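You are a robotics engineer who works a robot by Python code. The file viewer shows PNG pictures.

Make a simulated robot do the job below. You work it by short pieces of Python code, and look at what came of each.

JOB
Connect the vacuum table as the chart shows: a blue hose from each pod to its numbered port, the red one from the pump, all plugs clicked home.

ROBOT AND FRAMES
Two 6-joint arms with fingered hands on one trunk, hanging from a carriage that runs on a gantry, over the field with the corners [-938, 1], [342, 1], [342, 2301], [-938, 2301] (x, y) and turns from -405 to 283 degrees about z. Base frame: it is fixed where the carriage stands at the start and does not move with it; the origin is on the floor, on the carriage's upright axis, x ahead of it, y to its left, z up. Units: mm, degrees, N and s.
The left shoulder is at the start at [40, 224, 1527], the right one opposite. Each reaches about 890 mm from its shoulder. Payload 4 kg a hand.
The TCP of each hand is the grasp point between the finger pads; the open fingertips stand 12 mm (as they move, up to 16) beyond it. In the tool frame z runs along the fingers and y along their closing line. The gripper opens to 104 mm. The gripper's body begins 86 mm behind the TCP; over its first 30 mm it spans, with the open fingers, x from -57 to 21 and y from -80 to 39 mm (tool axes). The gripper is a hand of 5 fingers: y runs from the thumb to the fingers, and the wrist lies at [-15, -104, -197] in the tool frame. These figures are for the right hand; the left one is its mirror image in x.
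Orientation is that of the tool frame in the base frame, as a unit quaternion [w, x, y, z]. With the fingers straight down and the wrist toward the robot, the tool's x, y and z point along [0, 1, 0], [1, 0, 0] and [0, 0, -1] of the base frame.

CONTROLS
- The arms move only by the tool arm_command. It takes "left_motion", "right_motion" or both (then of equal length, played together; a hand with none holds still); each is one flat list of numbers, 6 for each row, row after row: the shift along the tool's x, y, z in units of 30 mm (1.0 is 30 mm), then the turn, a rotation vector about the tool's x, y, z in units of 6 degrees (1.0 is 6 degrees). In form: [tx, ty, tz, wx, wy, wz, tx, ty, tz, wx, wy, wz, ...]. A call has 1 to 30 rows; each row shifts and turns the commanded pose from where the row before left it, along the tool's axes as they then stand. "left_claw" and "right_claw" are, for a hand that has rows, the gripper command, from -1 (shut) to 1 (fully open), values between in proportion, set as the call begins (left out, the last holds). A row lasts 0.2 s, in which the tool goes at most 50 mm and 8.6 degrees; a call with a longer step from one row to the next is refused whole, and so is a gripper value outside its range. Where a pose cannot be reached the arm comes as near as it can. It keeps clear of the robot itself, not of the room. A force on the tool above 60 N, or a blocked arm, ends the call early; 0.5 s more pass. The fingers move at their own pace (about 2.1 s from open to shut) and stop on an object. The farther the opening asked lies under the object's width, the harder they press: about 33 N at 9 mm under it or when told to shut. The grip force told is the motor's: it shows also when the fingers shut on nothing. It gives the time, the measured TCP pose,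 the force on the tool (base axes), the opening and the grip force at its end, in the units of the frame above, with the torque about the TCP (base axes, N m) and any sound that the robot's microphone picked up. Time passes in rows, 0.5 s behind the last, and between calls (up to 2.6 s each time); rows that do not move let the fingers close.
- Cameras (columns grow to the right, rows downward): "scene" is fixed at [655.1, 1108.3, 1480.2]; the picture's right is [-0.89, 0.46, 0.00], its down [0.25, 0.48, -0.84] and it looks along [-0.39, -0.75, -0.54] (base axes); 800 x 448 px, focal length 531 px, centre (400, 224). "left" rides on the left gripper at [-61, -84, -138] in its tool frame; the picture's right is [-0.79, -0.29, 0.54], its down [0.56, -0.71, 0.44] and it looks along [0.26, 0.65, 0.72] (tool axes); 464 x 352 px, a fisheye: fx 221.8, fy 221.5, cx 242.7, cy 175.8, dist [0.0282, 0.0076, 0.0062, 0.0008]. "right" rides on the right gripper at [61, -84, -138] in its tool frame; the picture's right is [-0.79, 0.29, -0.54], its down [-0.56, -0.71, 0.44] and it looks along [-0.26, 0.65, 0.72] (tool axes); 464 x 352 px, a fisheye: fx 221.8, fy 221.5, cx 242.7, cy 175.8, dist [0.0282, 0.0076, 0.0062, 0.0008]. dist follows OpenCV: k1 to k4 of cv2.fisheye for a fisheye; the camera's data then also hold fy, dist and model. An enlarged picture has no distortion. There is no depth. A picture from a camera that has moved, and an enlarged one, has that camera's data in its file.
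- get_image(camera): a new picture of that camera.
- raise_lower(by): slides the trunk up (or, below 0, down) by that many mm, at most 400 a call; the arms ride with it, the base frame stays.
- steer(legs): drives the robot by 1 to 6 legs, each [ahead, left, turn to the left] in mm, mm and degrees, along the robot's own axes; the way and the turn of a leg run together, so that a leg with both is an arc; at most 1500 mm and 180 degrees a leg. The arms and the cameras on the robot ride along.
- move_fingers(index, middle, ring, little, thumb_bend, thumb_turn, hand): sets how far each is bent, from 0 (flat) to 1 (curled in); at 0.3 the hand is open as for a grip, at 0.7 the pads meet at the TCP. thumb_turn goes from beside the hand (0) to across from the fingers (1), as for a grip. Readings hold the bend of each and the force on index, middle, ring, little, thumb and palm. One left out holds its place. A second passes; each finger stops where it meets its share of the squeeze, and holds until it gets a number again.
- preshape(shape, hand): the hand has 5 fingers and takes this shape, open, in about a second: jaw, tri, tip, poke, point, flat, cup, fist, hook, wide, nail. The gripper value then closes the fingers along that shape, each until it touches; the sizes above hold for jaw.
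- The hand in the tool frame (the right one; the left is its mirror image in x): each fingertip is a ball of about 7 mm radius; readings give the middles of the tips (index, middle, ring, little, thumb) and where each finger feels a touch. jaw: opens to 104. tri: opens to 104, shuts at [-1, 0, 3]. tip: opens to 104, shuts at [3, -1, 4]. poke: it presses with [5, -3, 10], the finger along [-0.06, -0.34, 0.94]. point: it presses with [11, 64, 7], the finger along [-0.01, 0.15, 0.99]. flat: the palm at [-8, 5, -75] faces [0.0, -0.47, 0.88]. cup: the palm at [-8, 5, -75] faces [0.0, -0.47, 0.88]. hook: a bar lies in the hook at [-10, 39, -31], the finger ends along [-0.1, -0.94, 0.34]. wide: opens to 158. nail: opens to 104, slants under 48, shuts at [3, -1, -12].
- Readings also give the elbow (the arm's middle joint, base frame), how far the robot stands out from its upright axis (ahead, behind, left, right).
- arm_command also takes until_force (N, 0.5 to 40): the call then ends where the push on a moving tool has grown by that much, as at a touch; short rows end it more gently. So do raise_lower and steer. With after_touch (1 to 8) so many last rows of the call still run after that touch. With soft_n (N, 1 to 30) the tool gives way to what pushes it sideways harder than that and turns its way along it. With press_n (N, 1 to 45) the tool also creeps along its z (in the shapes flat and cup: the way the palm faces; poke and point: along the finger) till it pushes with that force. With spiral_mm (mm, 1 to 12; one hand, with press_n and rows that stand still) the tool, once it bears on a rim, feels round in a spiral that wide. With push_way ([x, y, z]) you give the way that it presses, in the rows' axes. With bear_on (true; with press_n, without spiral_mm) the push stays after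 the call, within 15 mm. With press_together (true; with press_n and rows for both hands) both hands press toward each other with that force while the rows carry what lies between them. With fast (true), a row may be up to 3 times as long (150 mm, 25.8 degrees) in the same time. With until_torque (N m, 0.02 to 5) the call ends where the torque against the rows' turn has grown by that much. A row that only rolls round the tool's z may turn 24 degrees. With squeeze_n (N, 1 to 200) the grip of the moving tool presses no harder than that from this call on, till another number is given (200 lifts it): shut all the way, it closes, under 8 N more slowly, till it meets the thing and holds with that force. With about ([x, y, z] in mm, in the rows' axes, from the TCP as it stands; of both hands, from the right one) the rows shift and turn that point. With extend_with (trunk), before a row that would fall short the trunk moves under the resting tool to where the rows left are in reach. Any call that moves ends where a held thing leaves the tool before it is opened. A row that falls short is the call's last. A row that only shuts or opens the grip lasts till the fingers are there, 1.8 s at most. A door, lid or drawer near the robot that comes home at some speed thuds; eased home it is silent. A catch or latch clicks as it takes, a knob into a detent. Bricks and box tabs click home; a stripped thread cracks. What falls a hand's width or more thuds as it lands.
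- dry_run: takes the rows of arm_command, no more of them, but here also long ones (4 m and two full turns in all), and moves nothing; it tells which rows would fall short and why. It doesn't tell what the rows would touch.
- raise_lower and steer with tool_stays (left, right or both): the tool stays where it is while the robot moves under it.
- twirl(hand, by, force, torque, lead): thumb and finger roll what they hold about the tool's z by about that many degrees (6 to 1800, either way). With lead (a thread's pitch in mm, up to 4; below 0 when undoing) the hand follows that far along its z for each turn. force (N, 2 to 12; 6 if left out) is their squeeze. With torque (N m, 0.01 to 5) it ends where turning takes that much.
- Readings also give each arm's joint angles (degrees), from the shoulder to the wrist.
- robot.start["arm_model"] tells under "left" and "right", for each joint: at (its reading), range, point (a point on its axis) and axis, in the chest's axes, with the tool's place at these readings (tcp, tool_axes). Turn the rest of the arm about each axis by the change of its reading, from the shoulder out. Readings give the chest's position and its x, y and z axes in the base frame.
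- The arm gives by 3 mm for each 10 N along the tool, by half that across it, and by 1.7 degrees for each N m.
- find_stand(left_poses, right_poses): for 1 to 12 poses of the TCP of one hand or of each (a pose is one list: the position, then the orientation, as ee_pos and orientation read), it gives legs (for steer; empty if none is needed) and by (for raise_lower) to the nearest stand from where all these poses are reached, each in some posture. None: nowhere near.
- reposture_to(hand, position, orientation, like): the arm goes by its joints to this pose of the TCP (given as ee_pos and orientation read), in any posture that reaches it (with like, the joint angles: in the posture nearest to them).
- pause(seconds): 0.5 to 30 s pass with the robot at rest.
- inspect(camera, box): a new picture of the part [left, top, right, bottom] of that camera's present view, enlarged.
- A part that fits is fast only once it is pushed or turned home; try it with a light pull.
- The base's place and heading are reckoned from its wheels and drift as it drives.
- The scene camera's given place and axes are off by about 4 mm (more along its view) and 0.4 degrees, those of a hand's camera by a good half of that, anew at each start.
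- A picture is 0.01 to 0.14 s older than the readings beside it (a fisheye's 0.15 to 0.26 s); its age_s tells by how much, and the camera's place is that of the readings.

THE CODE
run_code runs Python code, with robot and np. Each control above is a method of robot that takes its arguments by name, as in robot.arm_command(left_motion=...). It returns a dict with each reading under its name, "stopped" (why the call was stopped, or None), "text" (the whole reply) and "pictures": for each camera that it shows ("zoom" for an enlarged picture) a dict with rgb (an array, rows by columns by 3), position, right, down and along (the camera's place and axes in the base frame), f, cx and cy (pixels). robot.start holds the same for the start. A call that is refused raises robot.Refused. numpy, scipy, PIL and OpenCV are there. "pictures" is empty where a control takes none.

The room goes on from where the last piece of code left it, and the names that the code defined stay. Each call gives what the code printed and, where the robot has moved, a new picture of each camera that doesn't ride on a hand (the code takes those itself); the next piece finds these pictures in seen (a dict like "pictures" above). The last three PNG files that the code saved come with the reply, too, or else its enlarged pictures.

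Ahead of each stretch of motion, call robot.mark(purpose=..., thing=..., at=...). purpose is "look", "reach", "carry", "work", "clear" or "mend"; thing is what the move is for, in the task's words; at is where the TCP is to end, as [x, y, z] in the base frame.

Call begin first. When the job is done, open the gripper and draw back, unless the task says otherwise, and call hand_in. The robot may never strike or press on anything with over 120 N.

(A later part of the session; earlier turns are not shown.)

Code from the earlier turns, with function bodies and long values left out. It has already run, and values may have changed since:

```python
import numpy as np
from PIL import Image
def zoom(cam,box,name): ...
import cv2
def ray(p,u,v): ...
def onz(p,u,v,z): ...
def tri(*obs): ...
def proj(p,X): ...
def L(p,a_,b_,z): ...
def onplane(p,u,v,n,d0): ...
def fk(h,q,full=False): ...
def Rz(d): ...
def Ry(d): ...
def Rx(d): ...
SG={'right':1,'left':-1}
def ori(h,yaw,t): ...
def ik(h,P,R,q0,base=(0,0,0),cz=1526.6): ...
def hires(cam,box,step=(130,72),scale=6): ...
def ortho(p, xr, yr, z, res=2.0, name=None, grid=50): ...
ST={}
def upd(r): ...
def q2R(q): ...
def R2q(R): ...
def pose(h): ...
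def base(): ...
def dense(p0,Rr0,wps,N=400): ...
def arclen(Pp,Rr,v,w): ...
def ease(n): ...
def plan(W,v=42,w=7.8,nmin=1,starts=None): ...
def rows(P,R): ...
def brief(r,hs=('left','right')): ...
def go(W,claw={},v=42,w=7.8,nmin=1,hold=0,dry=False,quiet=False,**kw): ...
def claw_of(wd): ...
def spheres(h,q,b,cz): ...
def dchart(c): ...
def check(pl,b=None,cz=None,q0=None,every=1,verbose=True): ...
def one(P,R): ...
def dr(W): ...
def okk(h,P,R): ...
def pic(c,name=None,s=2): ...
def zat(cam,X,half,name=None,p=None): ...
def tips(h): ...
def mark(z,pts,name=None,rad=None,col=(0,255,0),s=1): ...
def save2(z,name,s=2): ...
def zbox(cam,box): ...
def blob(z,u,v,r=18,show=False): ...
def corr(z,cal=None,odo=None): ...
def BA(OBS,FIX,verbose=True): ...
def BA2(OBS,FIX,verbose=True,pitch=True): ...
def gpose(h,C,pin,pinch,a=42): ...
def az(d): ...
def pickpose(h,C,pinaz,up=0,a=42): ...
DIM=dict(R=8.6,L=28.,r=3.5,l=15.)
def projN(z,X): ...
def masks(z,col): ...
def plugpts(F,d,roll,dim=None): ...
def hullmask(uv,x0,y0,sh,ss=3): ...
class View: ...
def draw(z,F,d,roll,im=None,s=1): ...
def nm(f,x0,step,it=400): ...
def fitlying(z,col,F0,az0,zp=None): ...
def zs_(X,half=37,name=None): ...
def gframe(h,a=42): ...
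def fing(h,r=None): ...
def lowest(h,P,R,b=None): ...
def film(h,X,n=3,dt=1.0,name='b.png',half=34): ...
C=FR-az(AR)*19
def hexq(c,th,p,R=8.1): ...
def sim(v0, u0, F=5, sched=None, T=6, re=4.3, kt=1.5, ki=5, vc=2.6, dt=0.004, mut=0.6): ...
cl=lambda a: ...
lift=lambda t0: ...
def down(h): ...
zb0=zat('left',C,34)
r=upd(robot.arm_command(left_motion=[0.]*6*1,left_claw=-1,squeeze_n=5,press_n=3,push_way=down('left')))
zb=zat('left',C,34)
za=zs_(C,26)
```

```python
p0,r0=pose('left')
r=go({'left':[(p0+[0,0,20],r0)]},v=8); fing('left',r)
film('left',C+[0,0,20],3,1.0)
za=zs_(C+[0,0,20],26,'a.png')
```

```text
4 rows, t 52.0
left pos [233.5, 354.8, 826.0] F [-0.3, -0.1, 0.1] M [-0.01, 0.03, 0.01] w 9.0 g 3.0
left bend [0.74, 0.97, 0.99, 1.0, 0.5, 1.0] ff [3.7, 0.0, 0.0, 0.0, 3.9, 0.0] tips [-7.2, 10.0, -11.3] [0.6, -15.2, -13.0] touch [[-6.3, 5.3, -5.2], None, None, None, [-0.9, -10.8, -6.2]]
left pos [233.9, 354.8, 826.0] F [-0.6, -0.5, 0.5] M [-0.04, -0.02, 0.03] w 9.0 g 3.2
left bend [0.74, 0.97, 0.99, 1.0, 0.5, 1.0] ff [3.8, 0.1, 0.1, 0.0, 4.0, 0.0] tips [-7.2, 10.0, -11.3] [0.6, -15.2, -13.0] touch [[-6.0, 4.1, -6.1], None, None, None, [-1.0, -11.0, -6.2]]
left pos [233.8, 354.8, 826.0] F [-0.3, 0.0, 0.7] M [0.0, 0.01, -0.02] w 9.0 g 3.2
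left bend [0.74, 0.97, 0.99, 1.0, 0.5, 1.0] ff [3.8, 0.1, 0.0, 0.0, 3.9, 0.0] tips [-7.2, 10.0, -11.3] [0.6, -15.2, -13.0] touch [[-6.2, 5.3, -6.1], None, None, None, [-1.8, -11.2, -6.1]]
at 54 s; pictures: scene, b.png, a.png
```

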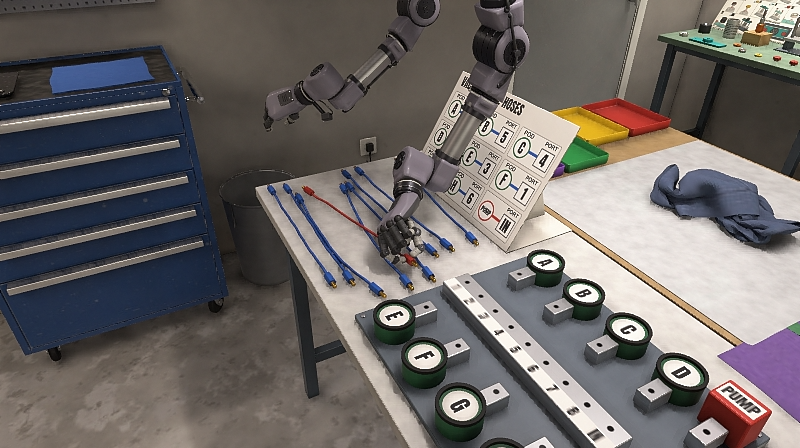

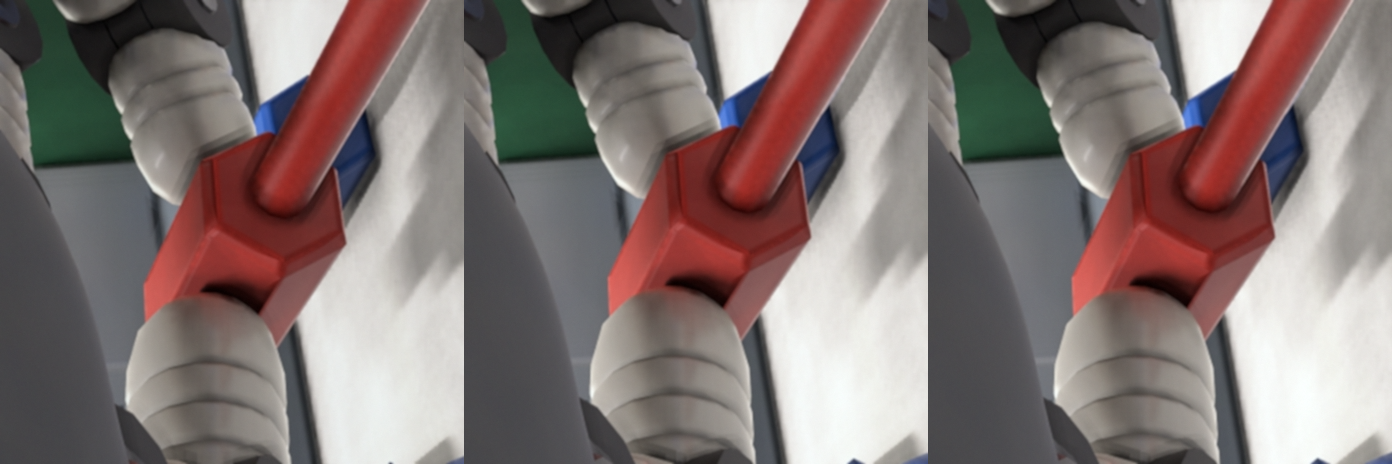

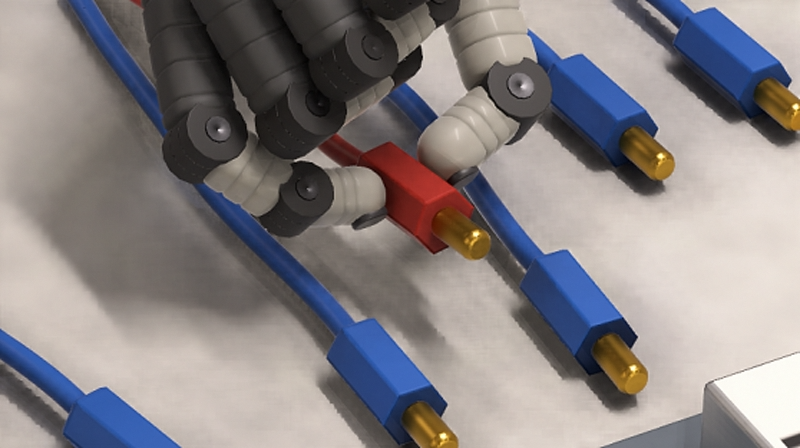

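```python
def zh_(cam,X,half=40,name=None):
    z=zat(cam,X,half,name,p=campic(cam)); z['cam']=cam; z['hand']=pose(cam); return corr(z)
LP={'left':robot.get_image(camera='left')['pictures']['left']}
def campic(cam):
    p=robot.get_image(camera=cam)['pictures'][cam]; return p
def fitheld(views,F0,d0,roll0=0,bias=0.35,it=500,rolls=(0,20,40),wp=2):
    d0=np.array(d0,float)/np.linalg.norm(d0); e1=np.cross(d0,[0,0,1.]) if abs(d0[2])<0.8 else np.cross(d0,[0,1.,0]); e1/=np.linalg.norm(e1); e2=np.cross(d0,e1)
    def un(x):
        d=d0+np.radians(x[3])*e1+np.radians(x[4])*e2; return F0+x[:3],d/np.linalg.norm(d),x[5]
    f=lambda x:-sum(v.score(*un(x),bias=bias,wp=wp) for v in views)
    best=min((nm(f,[0,0,0,0,0,roll0+r_],[2,2,2,6,6,10],it//2) for r_ in rolls),key=lambda s:s.fun)
    s=nm(f,best.x,[.7,.7,.7,3,3,6],it); return (*un(s.x),-s.fun)
def sheet(ims,name,h=448):
    Image.fromarray(np.concatenate([cv2.resize(i,(int(i.shape[1]*h/i.shape[0]),h)) for i in ims],1)).save(name)
def crop(im,z,X,r):
    u,v=projN(z,np.array(X,float)); r=int(r*z['f']/((X-z['position'])@z['along'])); H,Wd=im.shape[:2]
    r=min(r,H//2); u=int(np.clip(u,r,Wd-r)); v=int(np.clip(v,r,H-r)); return im[v-r:v+r,u-r:u+r]
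HELD={}
def measure(h,col,Ft=None,dt=None,cams=('scene',),name='m.png',own=True,**kw):
    p,R=pose(h)
    if Ft is None: Ft,dt=HELD[h][:2]
    F0=p+R@Ft; d0=R@dt; zs=[]
    for c in list(cams)+([h] if own else []):
        zs.append(zs_(F0-5*d0,30) if c=='scene' else zh_(c,F0-8*d0,38 if c==h else 30))
    F,d,ro,sc=fitheld([View(z,col,F0-5*d0,38) for z in zs],F0,d0,**kw)
    HELD[h]=(R.T@(F-p),R.T@d,ro)
    sheet([crop(draw(z,F,d,ro),z,F-5*d,38) for z in zs],name)
    dt=HELD[h][1]
    print(h,'F',F,'d',np.round(d*100),'tip',F+d*DIM['l'],'| tool F',HELD[h][0],'d',np.round(dt*100),'a=%.1f'%np.degrees(np.arctan2(-SG[h]*dt[0],dt[2])),'roll',round(ro),'score',round(sc))
    return F,d
c_,G_=gframe('left',40)
measure('left','red',c_+G_[:,2]*19,G_[:,2],name='m.png')
r=upd(robot.arm_command(left_motion=[0.]*6*3,squeeze_n=12)); brief(r,['left']); fing('left',r)
film('left',C+[0,0,20],2,1.0)
measure('left','red',name='m2.png')
```

```text
left F [233.1 362.8 828.2] d [-5. 99. 13.] tip [232.3 377.9 830.1] | tool F [6.8 1.2 4.8] d [71. 17. 68.] a=46.1 roll 2 score 679
left pos [233.9, 354.8, 826.0] F [-0.3, 0.1, -0.5] M [0.0, 0.01, -0.01] w 8.2 g 5.9
left bend [0.74, 1.0, 1.0, 1.0, 0.5, 1.0] ff [5.4, 0.0, 0.1, 0.1, 5.5, 0.0] tips [-7.2, 10.0, -11.3] [1.1, -14.8, -11.4] touch [[-5.7, 5.5, -4.9], None, None, None, [-1.4, -10.6, -6.1]]
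left pos [233.9, 354.8, 826.0] F [0.1, -0.1, -0.2] M [-0.03, 0.01, 0.01] w 8.2 g 5.9
left bend [0.74, 1.0, 1.0, 1.0, 0.5, 1.0] ff [5.2, 0.1, 0.1, 0.0, 5.5, 0.0] tips [-7.2, 10.0, -11.3] [1.1, -14.8, -11.4] touch [[-5.9, 4.3, -4.3], None, None, None, [-0.7, -11.0, -5.9]]
left F [233.1 362.6 828. ] d [-4. 99. 12.] tip [232.6 377.7 829.9] | tool F [6.5 1.1 4.8] d [71. 18. 69.] a=45.8 roll 59 score 691
at 56 s; pictures: scene, m.png, b.png, m2.png
```

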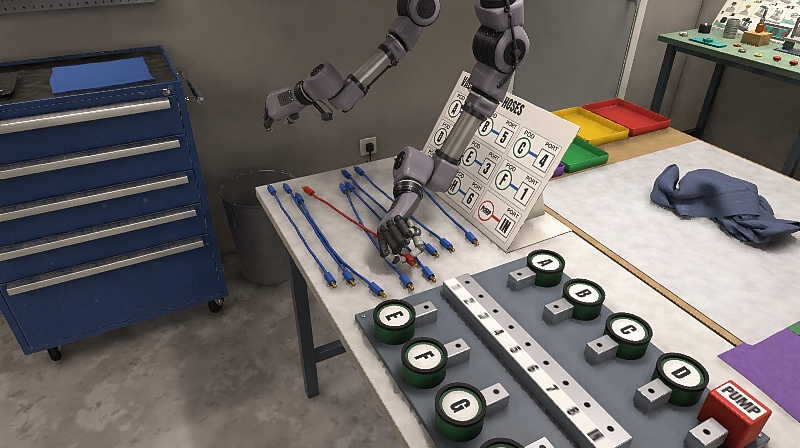

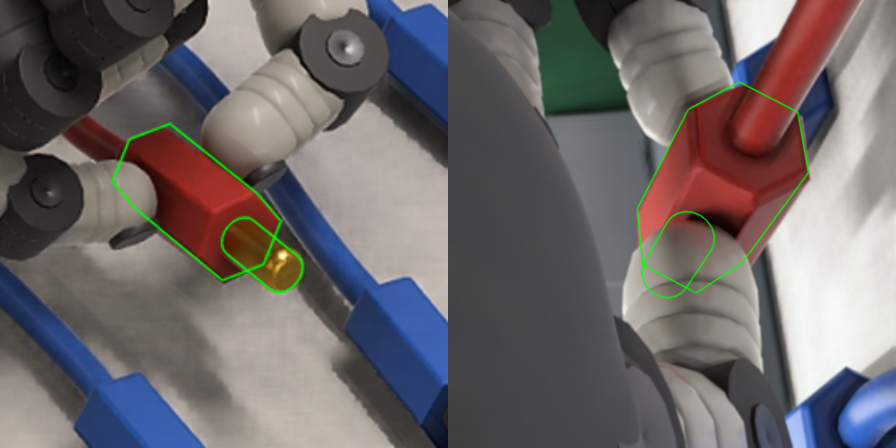

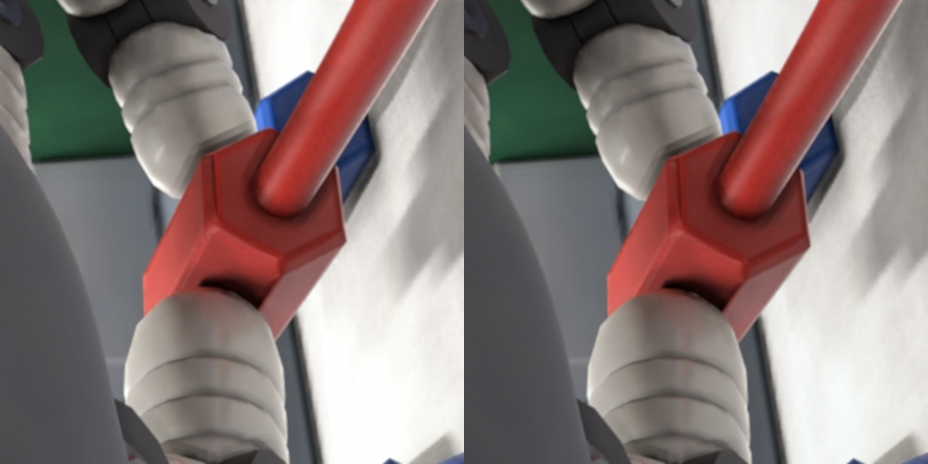

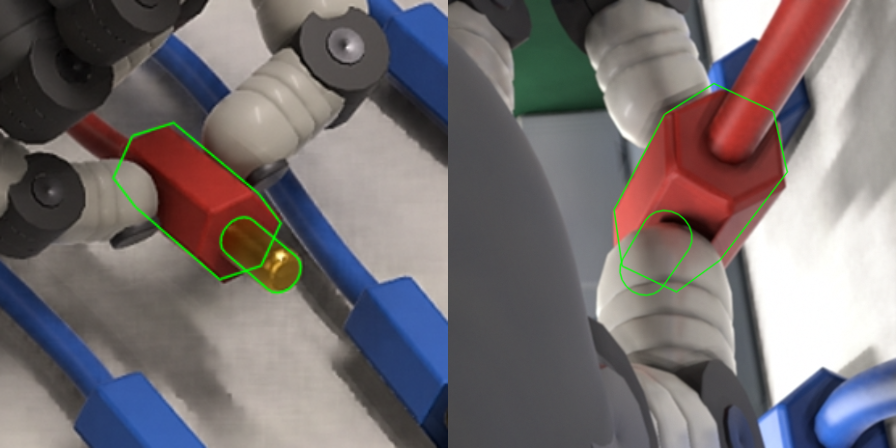

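```python
def hpose(h,F,yaw,d=(0,0,-1),held=None):
    """pose that puts the held plug's front face at F, pin along d, tool y toward azimuth yaw"""
    Ft,dt=(held or HELD[h])[:2]; yt=np.array([0,1.,0]); yt=yt-dt*(yt@dt); yt/=np.linalg.norm(yt)
    d=np.array(d,float)/np.linalg.norm(d); y=az(yaw); y=y-d*(y@d); y/=np.linalg.norm(y)
    R=np.array([np.cross(y,d),y,d]).T@np.array([np.cross(yt,dt),yt,dt])
    return np.array(F,float)-R@Ft,R
KN=[(zs_(pose('left')[0]+[0,0,15],30),pose('left'))]
Image.fromarray(KN[0][0]['rgb']).save('k0.png')
Wp=[hpose('left',[245,355,870],0,(0,.75,-.66)),hpose('left',[270,335,890],0)]
W={'left':Wp}; check(plan(W)); print(dr(W))
robot.mark(purpose='carry',thing='red hose',at=[float(x) for x in Wp[-1][0]])
r=go(W,v=25,w=7); fing('left',r)
measure('left','red')
z=zs_([280,200,870],90,'a.png')
```

```text
left ikerr 0.0 chart (59, 'elbow', 3) qend [-24.  35.   0.  84.  96. -45. -22.] maxdq 20.0 j2min -1.0 j6 -51.0 -31.0
(10, ['every row is in reach'])
16 rows, t 58.0
STOPPED: stopped in row 9 (left hand): the held thing left the tool; the commanded pose is now the measured one
left pos [244.6, 349.1, 873.7] F [0.2, 0.3, 0.7] M [-0.01, -0.01, 0.0] w 0.1 g 8.4
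left bend [0.76, 0.93, 0.95, 0.97, 0.56, 1.0] ff [0.1, 0.0, 0.0, 0.0, 0.0, 0.0] tips [-5.5, 3.4, -10.6] [-0.7, -6.5, -12.9] touch None
left F [262.7 368.5 818.3] d [ 33.  43. -84.] tip [267.7 375.1 805.5] | tool F [10.2 26.6 54.4] d [29. 48. 83.] a=19.1 roll -6 score 5
at 58 s; pictures: scene, k0.png, m.png, a.png
```

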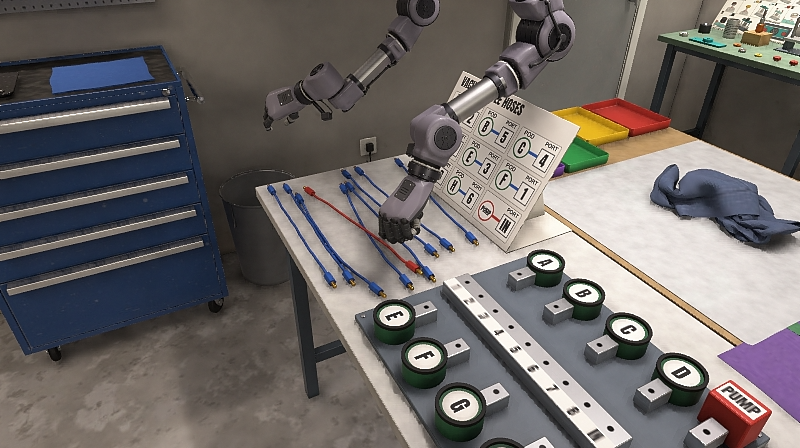

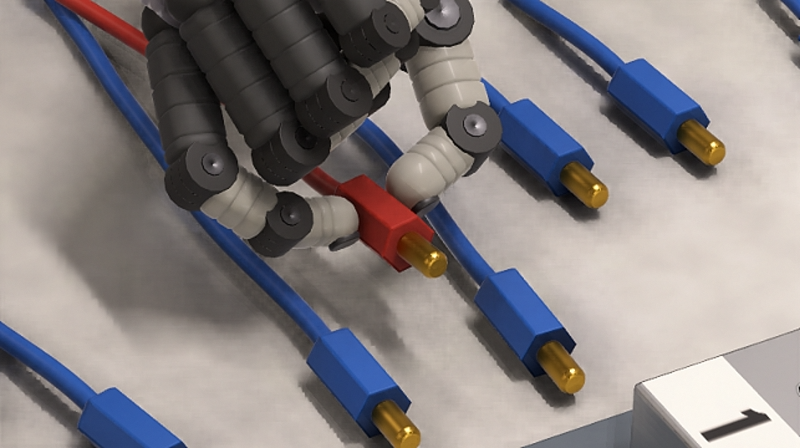

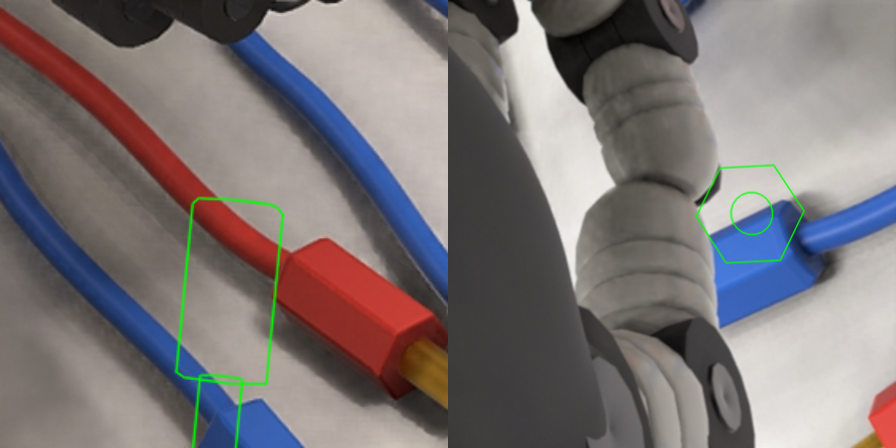

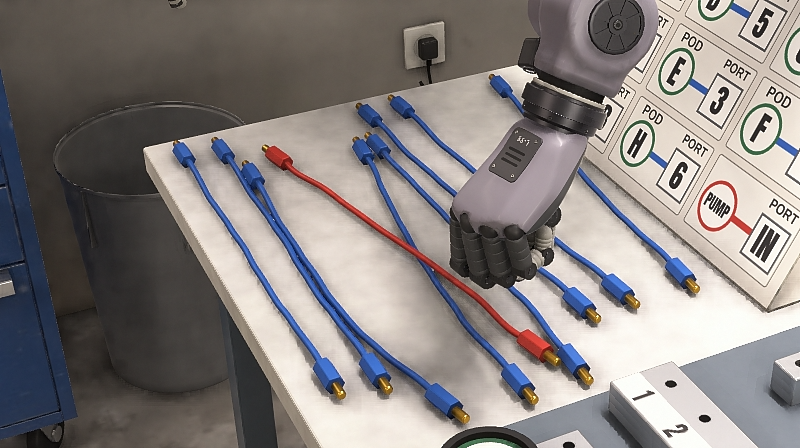

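```python
import os,glob
fs=sorted(glob.glob('*.png'),key=os.path.getmtime); print([f for f in fs if 'zoom' not in f])
```

```text
['z1.png', 'z2.png', 'z3.png', 'l1.png', 'l2.png', 'l3.png', 'z.png', 'right.png', 'o.png', 'left.png', 'c.png', 'b.png', 'm2.png', 'k0.png', 'm.png', 'a.png']
at 58 s; pictures: none, as the robot has not moved
```

```python
def topview(name='o.png',xr=(0,430),yr=(-170,450),z=804,res=1.6):
    hs=hires('scene',[250,155,510,299]); hs['cam']='scene'; hs=corr(hs); ortho(hs,xr,yr,z,res,name); return hs
hs=topview()
print(pose('left'),ST['left_joint angles'])
def oriL(yaw,t,pitch=0): return ori('left',yaw,t)@Rx(pitch)
print(oriL(0,0,30)[:,2])
for cz in (1526,1600):
  for yaw,t,pt in ((0,45,0),(0,70,0),(-45,0,0),(-45,0,-30),(-70,0,-30),(-90,0,-30),(-90,0,-50),(-30,40,0),(-45,30,-20)):
    s=''
    for dy in (0,60):
        q,e,pts=ik('left',[380,dy,1080],oriL(yaw,t,pt),[0,10,0,100,0,-60,0],cz=cz); s+=' | %s e%d wy%d'%(q.round(),e,pts[5][1])
    print(cz,yaw,t,pt,s)
  for yaw in (-20,0,30,60):
    s=''
    for dy in (-60,0,40):
        q,e,pts=ik('right',[380,dy,860],ori('right',yaw,22),[0,10,0,100,0,-60,0],cz=cz); s+=' | %s e%d'%(q.round(),e)
    print(cz,'R',yaw,s)
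```

```text
(array([244.6, 349.1, 873.7]), array([[-0.1,  1. , -0.1],
       [ 1. ,  0.1,  0.1],
       [ 0.1, -0.1, -1. ]])) [-31.5, 8.0, 0.0, 96.9, -9.4, -36.7, 17.5]
[-0.5  0.  -0.9]
1526 0 45 0  | [-16. -23.   0. 119.  27. -69.  -1.] e26 wy178 | [-18. -17.   0. 123.  28. -70.   4.] e0 wy210
1526 0 70 0  | [-18. -13.   0. 113.  56. -59.   3.] e0 wy190 | [-19.   1.   0. 114.  67. -55.   7.] e0 wy250
1526 -45 0 0  | [ -4. -23.   0. 115.  15. -89. -50.] e84 wy178 | [ -6. -23.   0. 120.  10. -91. -51.] e41 wy191
1526 -45 0 -30  | [-20. -23.   0. 121.  41. -65. -68.] e26 wy171 | [-22. -17.   0. 126.  40. -65. -62.] e0 wy204
1526 -70 0 -30  | [-10. -17.   0. 117.  47. -85. -71.] e0 wy182 | [-10.  -3.   0. 118.  59. -81. -66.] e0 wy242
1526 -90 0 -30  | [   1.  -12.    0.  107.   57. -100.  -75.] e0 wy189 | [  1.   1.   0. 108.  69. -97. -72.] e0 wy249
1526 -90 0 -50  | [  1.  -1.   0.  96.  86. -90. -83.] e0 wy218 | [  1.   9.   0.  95.  96. -90. -84.] e0 wy278
1526 -30 40 0  | [ -4. -21.   0. 113.  29. -92. -15.] e0 wy172 | [ -4.  -8.   0. 115.  41. -91. -10.] e0 wy232
1526 -45 30 -20  | [-10. -20.   0. 116.  38. -82. -34.] e0 wy179 | [-10.  -5.   0. 119.  50. -78. -28.] e0 wy239
1526 R -20  | [-14. -23.   0.  73. -27. -18.  36.] e0 | [-13. -23.   0.  59. -80.  -9.  90.] e12 | [ -11.  -23.    0.   53. -105.   -9.  115.] e16
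1526 R 0  | [-12. -18.   0.  81.  10. -33.  -9.] e0 | [-10. -23.   0.  75.   6. -29.  -9.] e11 | [ -7. -23.   0.  69.  11. -27. -12.] e36
1526 R 30  | [ -3. -11.   0.  78.  31. -55. -39.] e0 | [ -2. -18.   0.  74.  23. -51. -38.] e0 | [ -1. -22.   0.  70.  19. -48. -38.] e0
1526 R 60  | [ 10.  -8.   0.  64.  36. -73. -62.] e0 | [ 11. -15.   0.  60.  30. -69. -61.] e0 | [ 12. -19.   0.  56.  26. -65. -60.] e0
1600 0 45 0  | [-17. -23.   0. 107.  27. -57.  -7.] e3 wy153 | [-18. -12.   0. 110.  34. -58.  -2.] e0 wy210
1600 0 70 0  | [-15.  -8.   0.  98.  68. -52.  -9.] e0 wy190 | [-15.   2.   0.  98.  77. -51.  -8.] e0 wy250
1600 -45 0 0  | [ -7. -23.   0. 103.  13. -75. -54.] e65 wy155 | [ -9. -23.   0. 109.   9. -77. -54.] e23 wy170
1600 -45 0 -30  | [-21. -23.   0. 110.  42. -55. -76.] e1 wy146 | [-21. -11.   0. 113.  49. -54. -70.] e0 wy204
1600 -70 0 -30  | [ -9. -13.   0. 103.  53. -76. -79.] e0 wy182 | [ -9.  -1.   0. 105.  63. -74. -77.] e0 wy242
1600 -90 0 -30  | [  2.  -9.   0.  93.  58. -92. -86.] e0 wy189 | [  1.   0.   0.  94.  67. -92. -85.] e0 wy249
1600 -90 0 -50  | [  5.  -1.   0.  77.  86. -89. -98.] e0 wy218 | [  6.   7.   0.  76.  94. -91. -98.] e0 wy278
1600 -30 40 0  | [ -4. -17.   0. 100.  34. -80. -21.] e0 wy172 | [ -5.  -6.   0. 102.  44. -81. -18.] e0 wy232
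1600 -45 30 -20  | [-10. -15.   0. 103.  44. -71. -41.] e0 wy179 | [-10.  -3.   0. 105.  54. -70. -38.] e0 wy239
1600 R -20  | [  -5.   -7.    0.   46. -143.   -1.  167.] e0 | [  -2.  -13.    0.   38. -140.   -8.  160.] e0 | [  -1.  -17.    0.   51.  133.   11. -116.] e0
1600 R 0  | [ -3. -14.   0.  58.  21. -19. -16.] e0 | [ -1. -20.   0.  50.   9. -13.  -7.] e0 | [  3. -23.   0.  37. -20.  -3.  21.] e0
1600 R 30  | [  6.  -8.   0.  52.  42. -42. -52.] e0 | [  8. -14.   0.  47.  37. -37. -50.] e0 | [ 11. -17.   0.  41.  34. -32. -49.] e0
1600 R 60  | [ 28.  -6.   0.  18.  48. -52. -82.] e4 | [ 28. -12.   0.  17.  44. -48. -79.] e10 | [ 28. -15.   0.  17.  41. -44. -76.] e16
at 58 s; pictures: o.png
```

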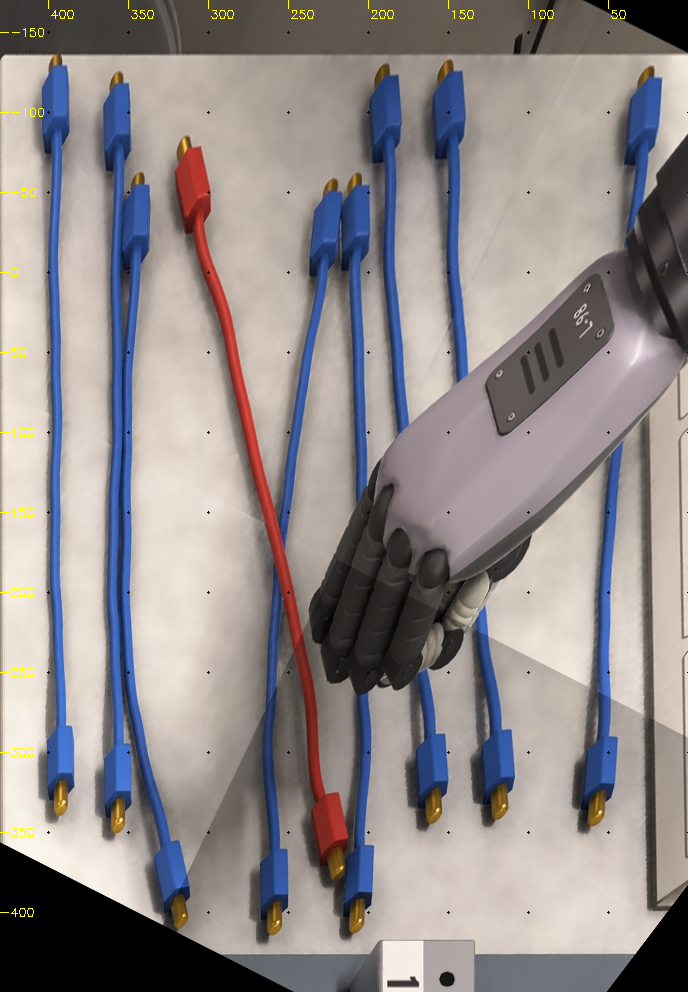

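```python
def cordline(hs,col,x0,y0,ys,z=803.8,w=9):
    """follow a cord in a scene picture; returns x for each y"""
    b,_=masks(hs,col); out=[]; x=x0
    for y in ys:
        xs=np.arange(x-w,x+w,0.25); uv=projN(hs,np.c_[xs,np.full_like(xs,y),np.full_like(xs,z)])-.5
        m=cv2.remap(b,uv[None,:,0].astype(np.float32),uv[None,:,1].astype(np.float32),cv2.INTER_LINEAR)[0]
        x=float((xs*m).sum()/m.sum()); out.append((x,y,m.sum()*.25))
    return np.array(out)
cl_=cordline(hs,'red',287,40,np.arange(40,121,10)); print(cl_)
k=np.polyfit(cl_[:,1],cl_[:,0],1); yc=78; Cc=np.array([np.polyval(k,yc),yc,803.8]); caz=np.degrees(np.arctan2(1,k[0])); print(Cc,caz)
def nailpose(h,C,caz,z):
    R=ori(h,caz-90,0); c=np.array([SG[h]*3.5,-1,0]); P=np.array(C,float)-R@c; P[2]=z; return P,R
robot.mark(purpose='mend',thing='red hose',at=[float(x) for x in Cc])
r=upd(robot.steer(legs=[[0,5,-20]])); brief(r); print(r['robot x, y, heading'],r['chest position'],r['chest axes'])
P1,R1=nailpose('left',Cc,caz,822)
W={'left':[(P1+[10,30,35],R1),(P1,R1)]}; check(plan(W)); print(dr(W))
r=go(W,claw={'left':claw_of(17)},v=35,squeeze_n=4); fing('left',r); print(tips('left')[[0,4]])
za=zs_(Cc+[0,0,10],26); mark(za,tips('left')[[0,4]],'a.png',7)
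zb=zh_('left',Cc+[0,0,10],50); mark(zb,list(tips('left')[[0,4]])+[Cc],'b.png',s=2)
```

```text
[[286.8  40.    7.1]
 [285.   50.    7. ]
 [283.1  60.    7.2]
 [281.   70.    7.3]
 [278.6  80.    7.3]
 [276.3  90.    7.2]
 [274.2 100.    7.3]
 [272.1 110.    7.3]
 [270.  120.    7.4]]
[279.   78.  803.8] 102.06467367663394
left pos [349.9, 249.2, 873.5] F [-0.2, 0.3, -0.4] M [0.02, 0.03, 0.01] w 0.1 g 12.5
right pos [188.7, -380.1, 899.1] F [0.0, -0.3, 0.4] M [0.0, 0.02, 0.0] w 34.4 g 0.0
[-0.2, 4.1, -20.1] [0.3, 4.5, 1526.6] [[0.9391, -0.3437, 0.0], [0.3437, 0.9391, 0.0], [0.0, 0.0, 1.0]]
left ikerr 0.0 chart (100, 'elbow', 6) qend [-29. -16.   0.  73. -79. -26.  89.] maxdq 16.0 j2min -16.0 j6 -37.0 -26.0
(5, ["left hand would fall short: row 3, 4, 5 (row 3: the arm would meet the robot's body; short by 22.0 mm and 4.0 degrees; another posture of the arm reaches the last pose; with extend_with the robot looks for a place from which the rows are in reach)"])
8 rows, t 61.2
left pos [306.6, 155.3, 867.4] F [0.2, -0.1, 0.7] M [0.0, -0.01, -0.01] w 16.1 g 0.0
left bend [0.72, 0.93, 0.95, 0.96, 0.5, 1.0] ff [0.1, 0.1, 0.0, 0.1, 0.0, 0.0] tips [-7.2, 14.7, -12.1] [-0.2, -16.3, -12.7] touch None
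[[322.3 149.6 879.1]
 [290.7 152.8 880.3]]
at 61 s; pictures: scene, a.png, b.png
```

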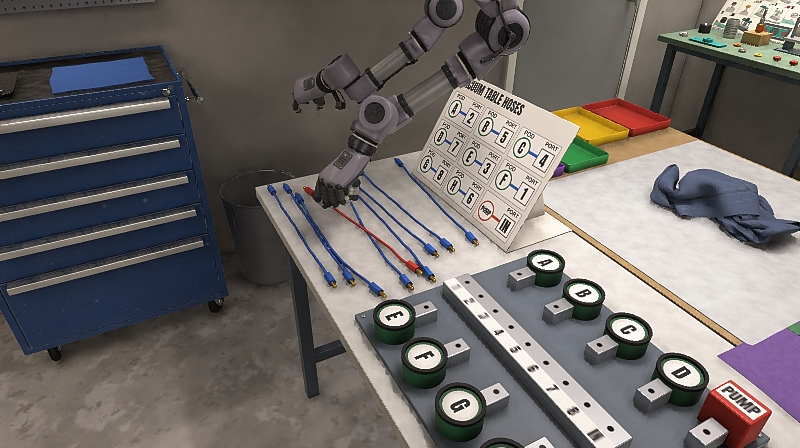

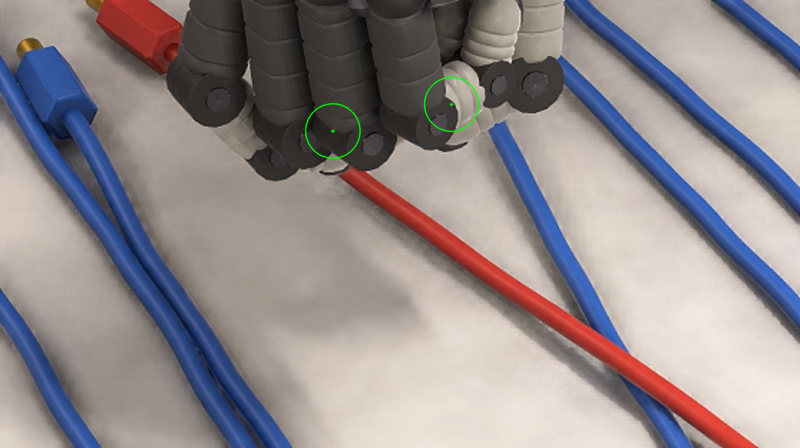

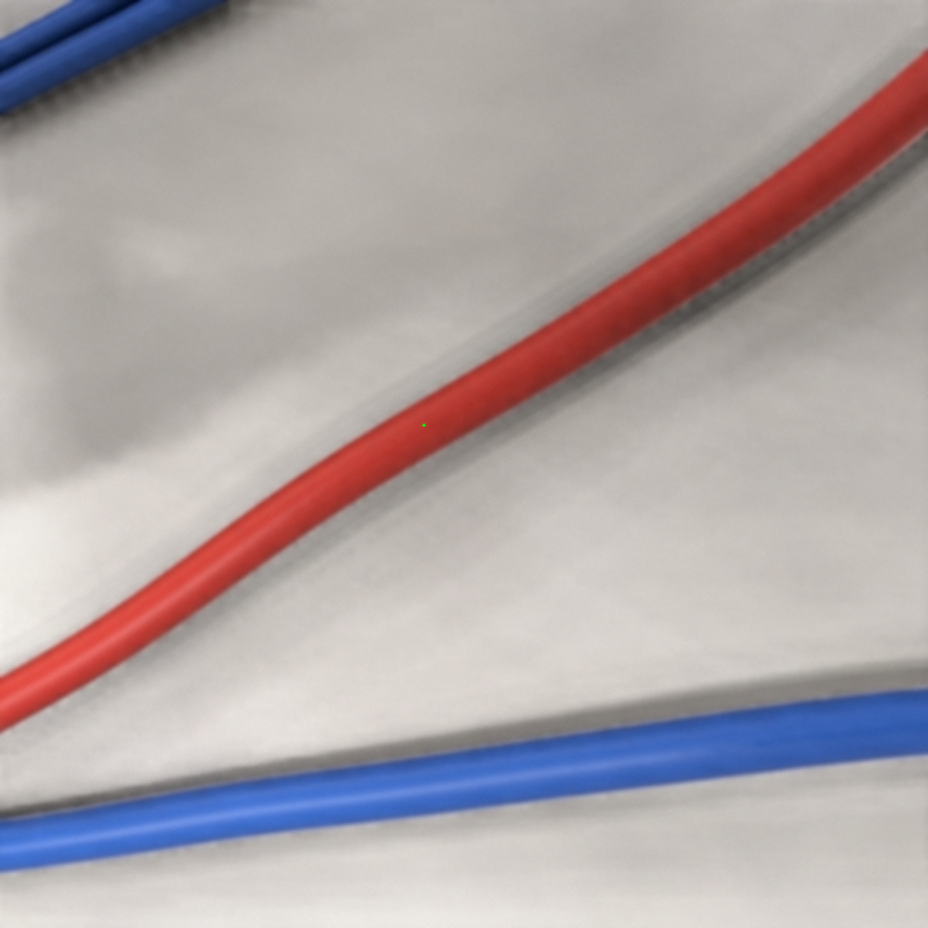

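```python
def leg_to(x,y,hd,b=None):
    """one arc leg from the present stand to (x,y,heading)"""
    b=b or base(); d=Rz(-b[2])[:2,:2]@np.array([x-b[0],y-b[1]]); th=hd-b[2]; t=np.radians(th)
    if abs(t)>1e-3:
        V=np.array([[np.sin(t),-(1-np.cos(t))],[1-np.cos(t),np.sin(t)]])/t; d=np.linalg.solve(V,d)
    return [float(d[0]),float(d[1]),float(th)]
P1,R1=nailpose('left',Cc,caz,822); P2,_=nailpose('left',Cc,caz,797)
for bx,hd in ((-60,-20),(-60,-30),(-100,-30),(-60,-40),(0,-40)):
    for cz in (1526,1580):
        print(bx,hd,cz,[(ik('left',P,R1,ST['left_joint angles'],(bx,3,hd),cz)[0].round(),round(ik('left',P,R1,ST['left_joint angles'],(bx,3,hd),cz)[1])) for P in (P1+[0,0,40],P2)])
print(robot.find_stand(left_poses=[[*map(float,P),*R2q(R1)] for P in (P1+[0,0,40],P2)])['text'])
```

```text
-60 -20 1526 [(array([-25., -17.,   0.,  82., -59., -32.,  64.]), 0), (array([-19., -12.,   0.,  63., -75., -27.,  90.]), 0)]
-60 -20 1580 [(array([-20., -12.,   0.,  66., -71., -27.,  85.]), 0), (array([-11.,  -7.,   0.,  42., -97., -24., 119.]), 0)]
-60 -30 1526 [(array([-29., -13.,   0.,  86., -58., -36.,  75.]), 0), (array([-23.,  -8.,   0.,  66., -71., -31.,  97.]), 0)]
-60 -30 1580 [(array([-24.,  -9.,   0.,  70., -68., -31.,  93.]), 0), (array([-15.,  -5.,   0.,  46., -89., -27., 121.]), 0)]
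-100 -30 1526 [(array([-24., -10.,   0.,  84., -52., -39.,  71.]), 0), (array([-18.,  -6.,   0.,  64., -65., -31.,  92.]), 0)]
-100 -30 1580 [(array([-19.,  -7.,   0.,  68., -62., -32.,  88.]), 0), (array([-10.,  -3.,   0.,  43., -85., -26., 118.]), 0)]
-60 -40 1526 [(array([-34.,  -9.,   0.,  88., -57., -40.,  87.]), 0), (array([-28.,  -6.,   0.,  69., -68., -34., 105.]), 0)]
-60 -40 1580 [(array([-29.,  -6.,   0.,  73., -66., -35., 101.]), 0), (array([-20.,  -3.,   0.,  50., -83., -31., 126.]), 0)]
0 -40 1526 [(array([-41., -14.,   0.,  88., -69., -36.,  95.]), 0), (array([-33.,  -9.,   0.,  70., -80., -34., 114.]), 0)]
0 -40 1580 [(array([-35., -10.,   0.,  73., -78., -34., 111.]), 0), (array([-25.,  -6.,   0.,  51., -93., -32., 133.]), 0)]
legs: [[-22.6, -13.1, 0.0]]
by: -100.0
at 61 s; pictures: scene
```

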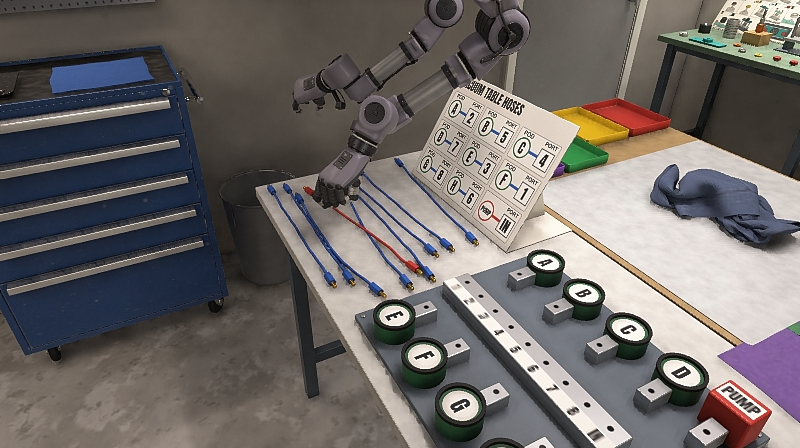

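```python
_go=go
def go(W,claw={},v=42,w=7.8,nmin=1,hold=0,quiet=False,force=False,**kw):
    pl=plan(W,v,w,nmin); args={h+'_motion':rows(P,R)+[0.]*6*hold for h,(P,R) in pl.items()}
    n=len(list(args.values())[0])//6
    if not force:
        t=robot.dry_run(**args)['text']
        if 'fall short' in t: raise RuntimeError('not moved: '+' '.join(l for l in t.split('\n') if 'fingertips' not in l))
    for h in claw: args[h+'_claw']=claw[h]
    r=upd(robot.arm_command(**args,**kw))
    if not quiet or r.get('stopped'): print(n,'rows, t',r['time_s']); brief(r,list(W))
    return r
def drive(x,y,hd,**kw):
    r=upd(robot.steer(legs=[leg_to(x,y,hd)],**kw)); brief(r); print('t',r['time_s'],'base',r['robot x, y, heading'],r['chest position']); return r
drive(-100,6,-32)
r=go({'left':[(P1+[0,0,-8],R1)]},v=20,w=7); fing('left',r); print(tips('left')[[0,4]])
za=zs_(Cc+[0,0,10],26); mark(za,tips('left')[[0,4]],'a.png',7)
zb=zh_('left',Cc+[0,0,10],45); mark(zb,list(tips('left')[[0,4]])+[Cc],'b.png',s=2)
```

```text
left pos [233.5, 90.2, 866.9] F [0.3, 0.0, -0.7] M [0.01, 0.02, 0.01] w 16.1 g 0.1
right pos [8.2, -408.1, 898.8] F [0.7, -0.4, 0.6] M [0.0, -0.02, 0.01] w 34.4 g 0.0
t 62.7 base [-99.6, 7.6, -31.8] [-98.3, 6.7, 1526.5]
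5 rows, t 64.1
left pos [280.5, 83.3, 814.8] F [-0.5, -0.5, 0.0] M [0.0, 0.02, 0.02] w 16.1 g 0.0
left bend [0.72, 0.93, 0.95, 0.96, 0.5, 1.0] ff [0.0, 0.0, 0.1, 0.0, 0.1, 0.0] tips [-7.2, 14.7, -12.1] [-0.2, -16.3, -12.7] touch None
[[296.4  79.4 826.9]
 [264.6  79.6 827.5]]
at 64 s; pictures: scene, a.png, b.png
```

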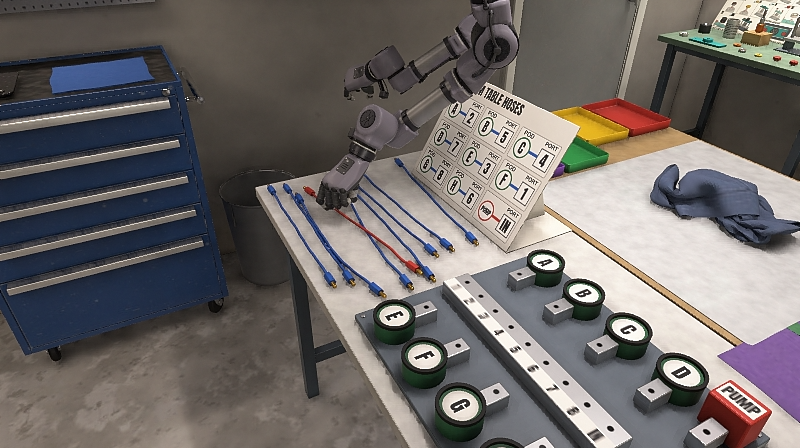

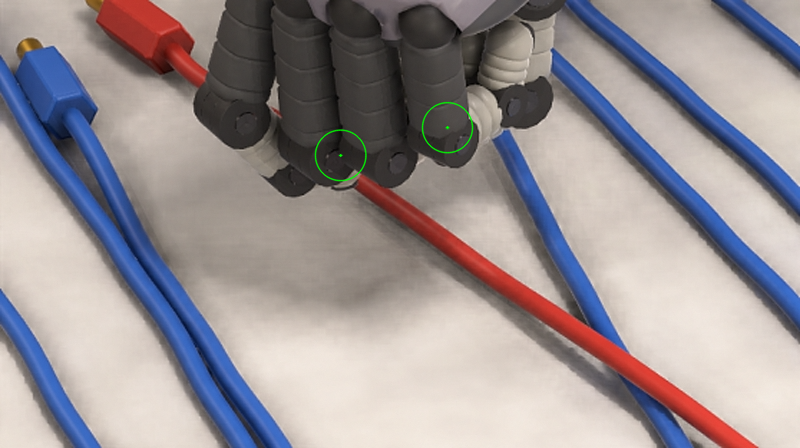

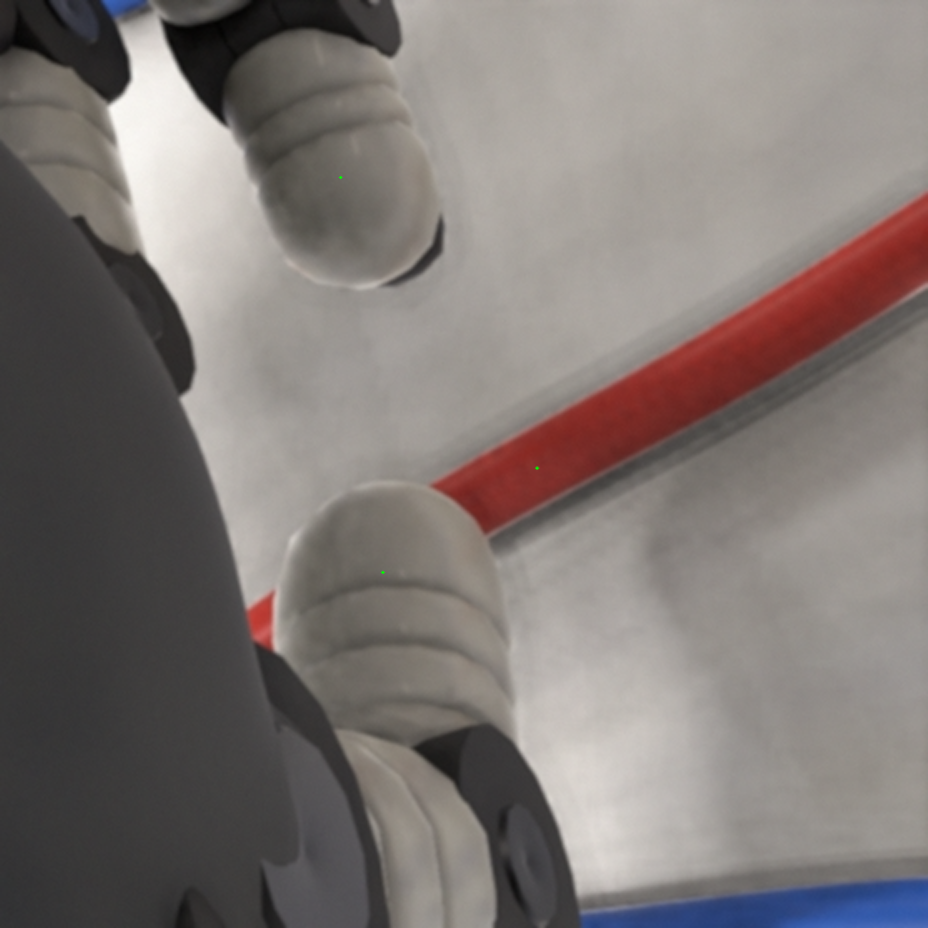

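```python
P2,_=nailpose('left',Cc+[-0.5,0,0],caz,795)
r=go({'left':[(P2,R1)]},v=4,until_force=3.0); fing('left',r); print(tips('left')[[0,4]])
zb0=zh_('left',Cc,34)
r=upd(robot.arm_command(left_motion=[0.]*6*1,left_claw=-1,squeeze_n=4,press_n=3,push_way=down('left'))); brief(r,['left']); fing('left',r); print(tips('left')[[0,4]])
zb=zh_('left',Cc,34); sheet([zb0['rgb'],zb['rgb']],'b.png',600)
za=zs_(Cc+[0,0,10],26,'a.png')
```

```text
7 rows, t 66.3
STOPPED: stopped in row 7 (left hand): the force on the tool changed by as much as was asked; the commanded pose now lies on the row's line, as far along as the tool got
left pos [277.2, 81.3, 795.4] F [-0.2, 1.4, 1.1] M [0.0, 0.01, -0.02] w 15.9 g 0.2
left bend [0.72, 0.93, 0.95, 0.96, 0.5, 1.0] ff [0.2, 0.1, 0.1, 0.1, 0.0, 0.0] tips [-7.2, 14.7, -12.1] [-0.2, -16.3, -12.7] touch None
[[293.1  77.3 807.4]
 [261.3  77.6 808.1]]
left pos [277.2, 80.8, 795.9] F [-1.0, -0.6, 5.7] M [-0.01, -0.01, 0.0] w 2.2 g 0.0
left bend [0.75, 0.93, 0.95, 0.96, 0.51, 1.0] ff [1.3, 0.0, 0.1, 0.0, 3.8, 0.0] tips [-6.3, 5.5, -10.9] [-0.1, -11.9, -11.5] touch [[-6.4, 5.4, -4.2], None, None, None, [-4.9, -8.1, -4.0]]
[[283.9  75.8 806.8]
 [265.6  78.1 807.4]]
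at 68 s; pictures: scene, b.png, a.png
```

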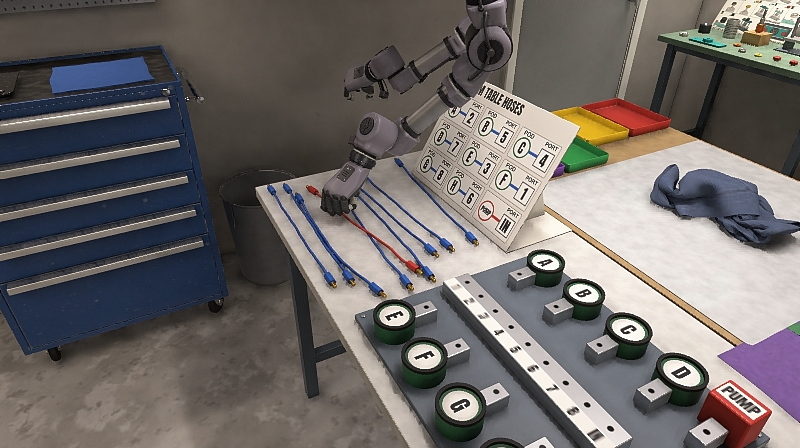

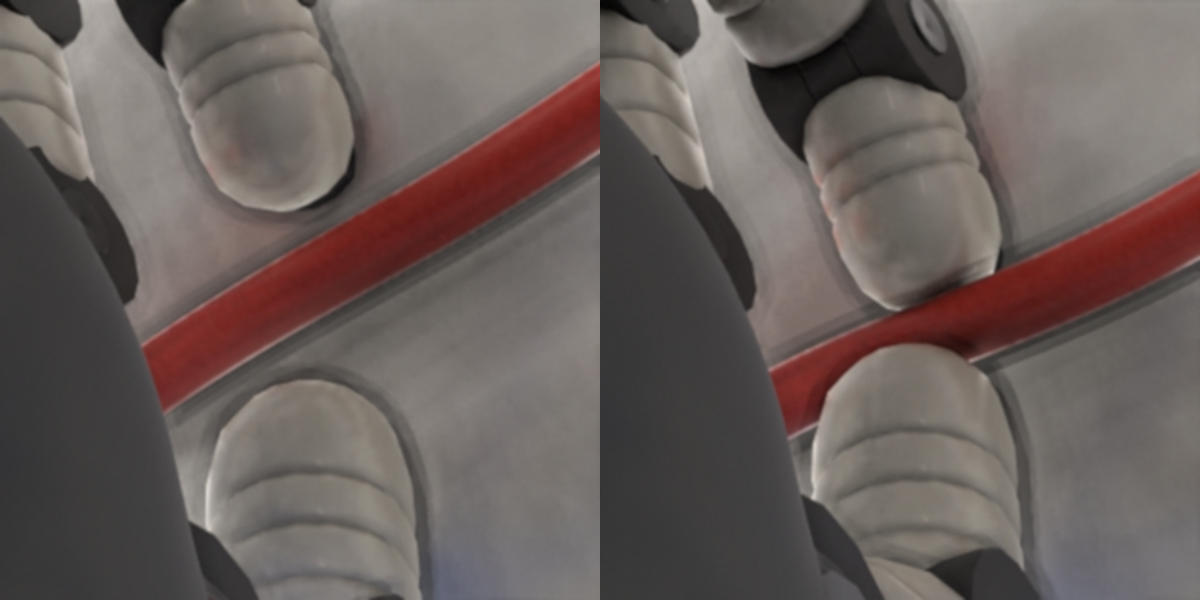

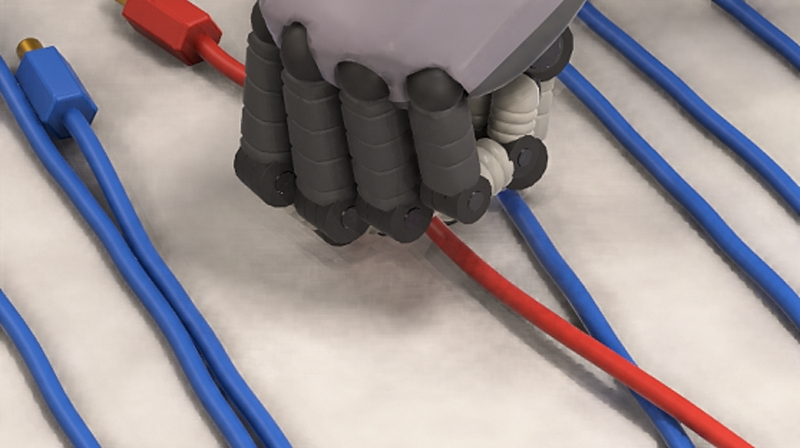

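```python
r=upd(robot.arm_command(left_motion=[0.]*6*2,press_n=3,push_way=down('left'))); brief(r,['left']); fing('left',r)
zb0=zh_('left',Cc,34)
p0,r0=pose('left')
r=go({'left':[(p0+[0,0,30],r0)]},v=8); fing('left',r)
zb=zh_('left',Cc+[0,0,30],34); sheet([zb0['rgb'],zb['rgb']],'b.png',600)
za=zs_(Cc+[0,60,20],60,'a.png')
```

```text
left pos [277.1, 81.0, 795.4] F [-0.4, 0.1, 3.7] M [-0.02, 0.04, -0.02] w 0.9 g 4.0
left bend [0.76, 0.98, 1.0, 1.0, 0.5, 1.0] ff [0.4, 0.0, 0.0, 0.1, 2.0, 0.1] tips [-5.8, 4.2, -12.4] [0.5, -12.2, -12.3] touch [[-5.7, 3.6, -5.1], None, None, None, [-4.1, -7.9, -5.1]]
5 rows, t 69.7
left pos [278.3, 81.4, 824.0] F [0.2, 0.6, 0.1] M [-0.01, 0.01, 0.02] w 0.5 g 3.5
left bend [0.76, 0.98, 1.0, 1.0, 0.51, 1.0] ff [0.0, 0.1, 0.0, 0.0, 0.1, 0.0] tips [-6.3, 3.9, -11.2] [0.5, -12.2, -12.3] touch None
at 70 s; pictures: scene, b.png, a.png
```

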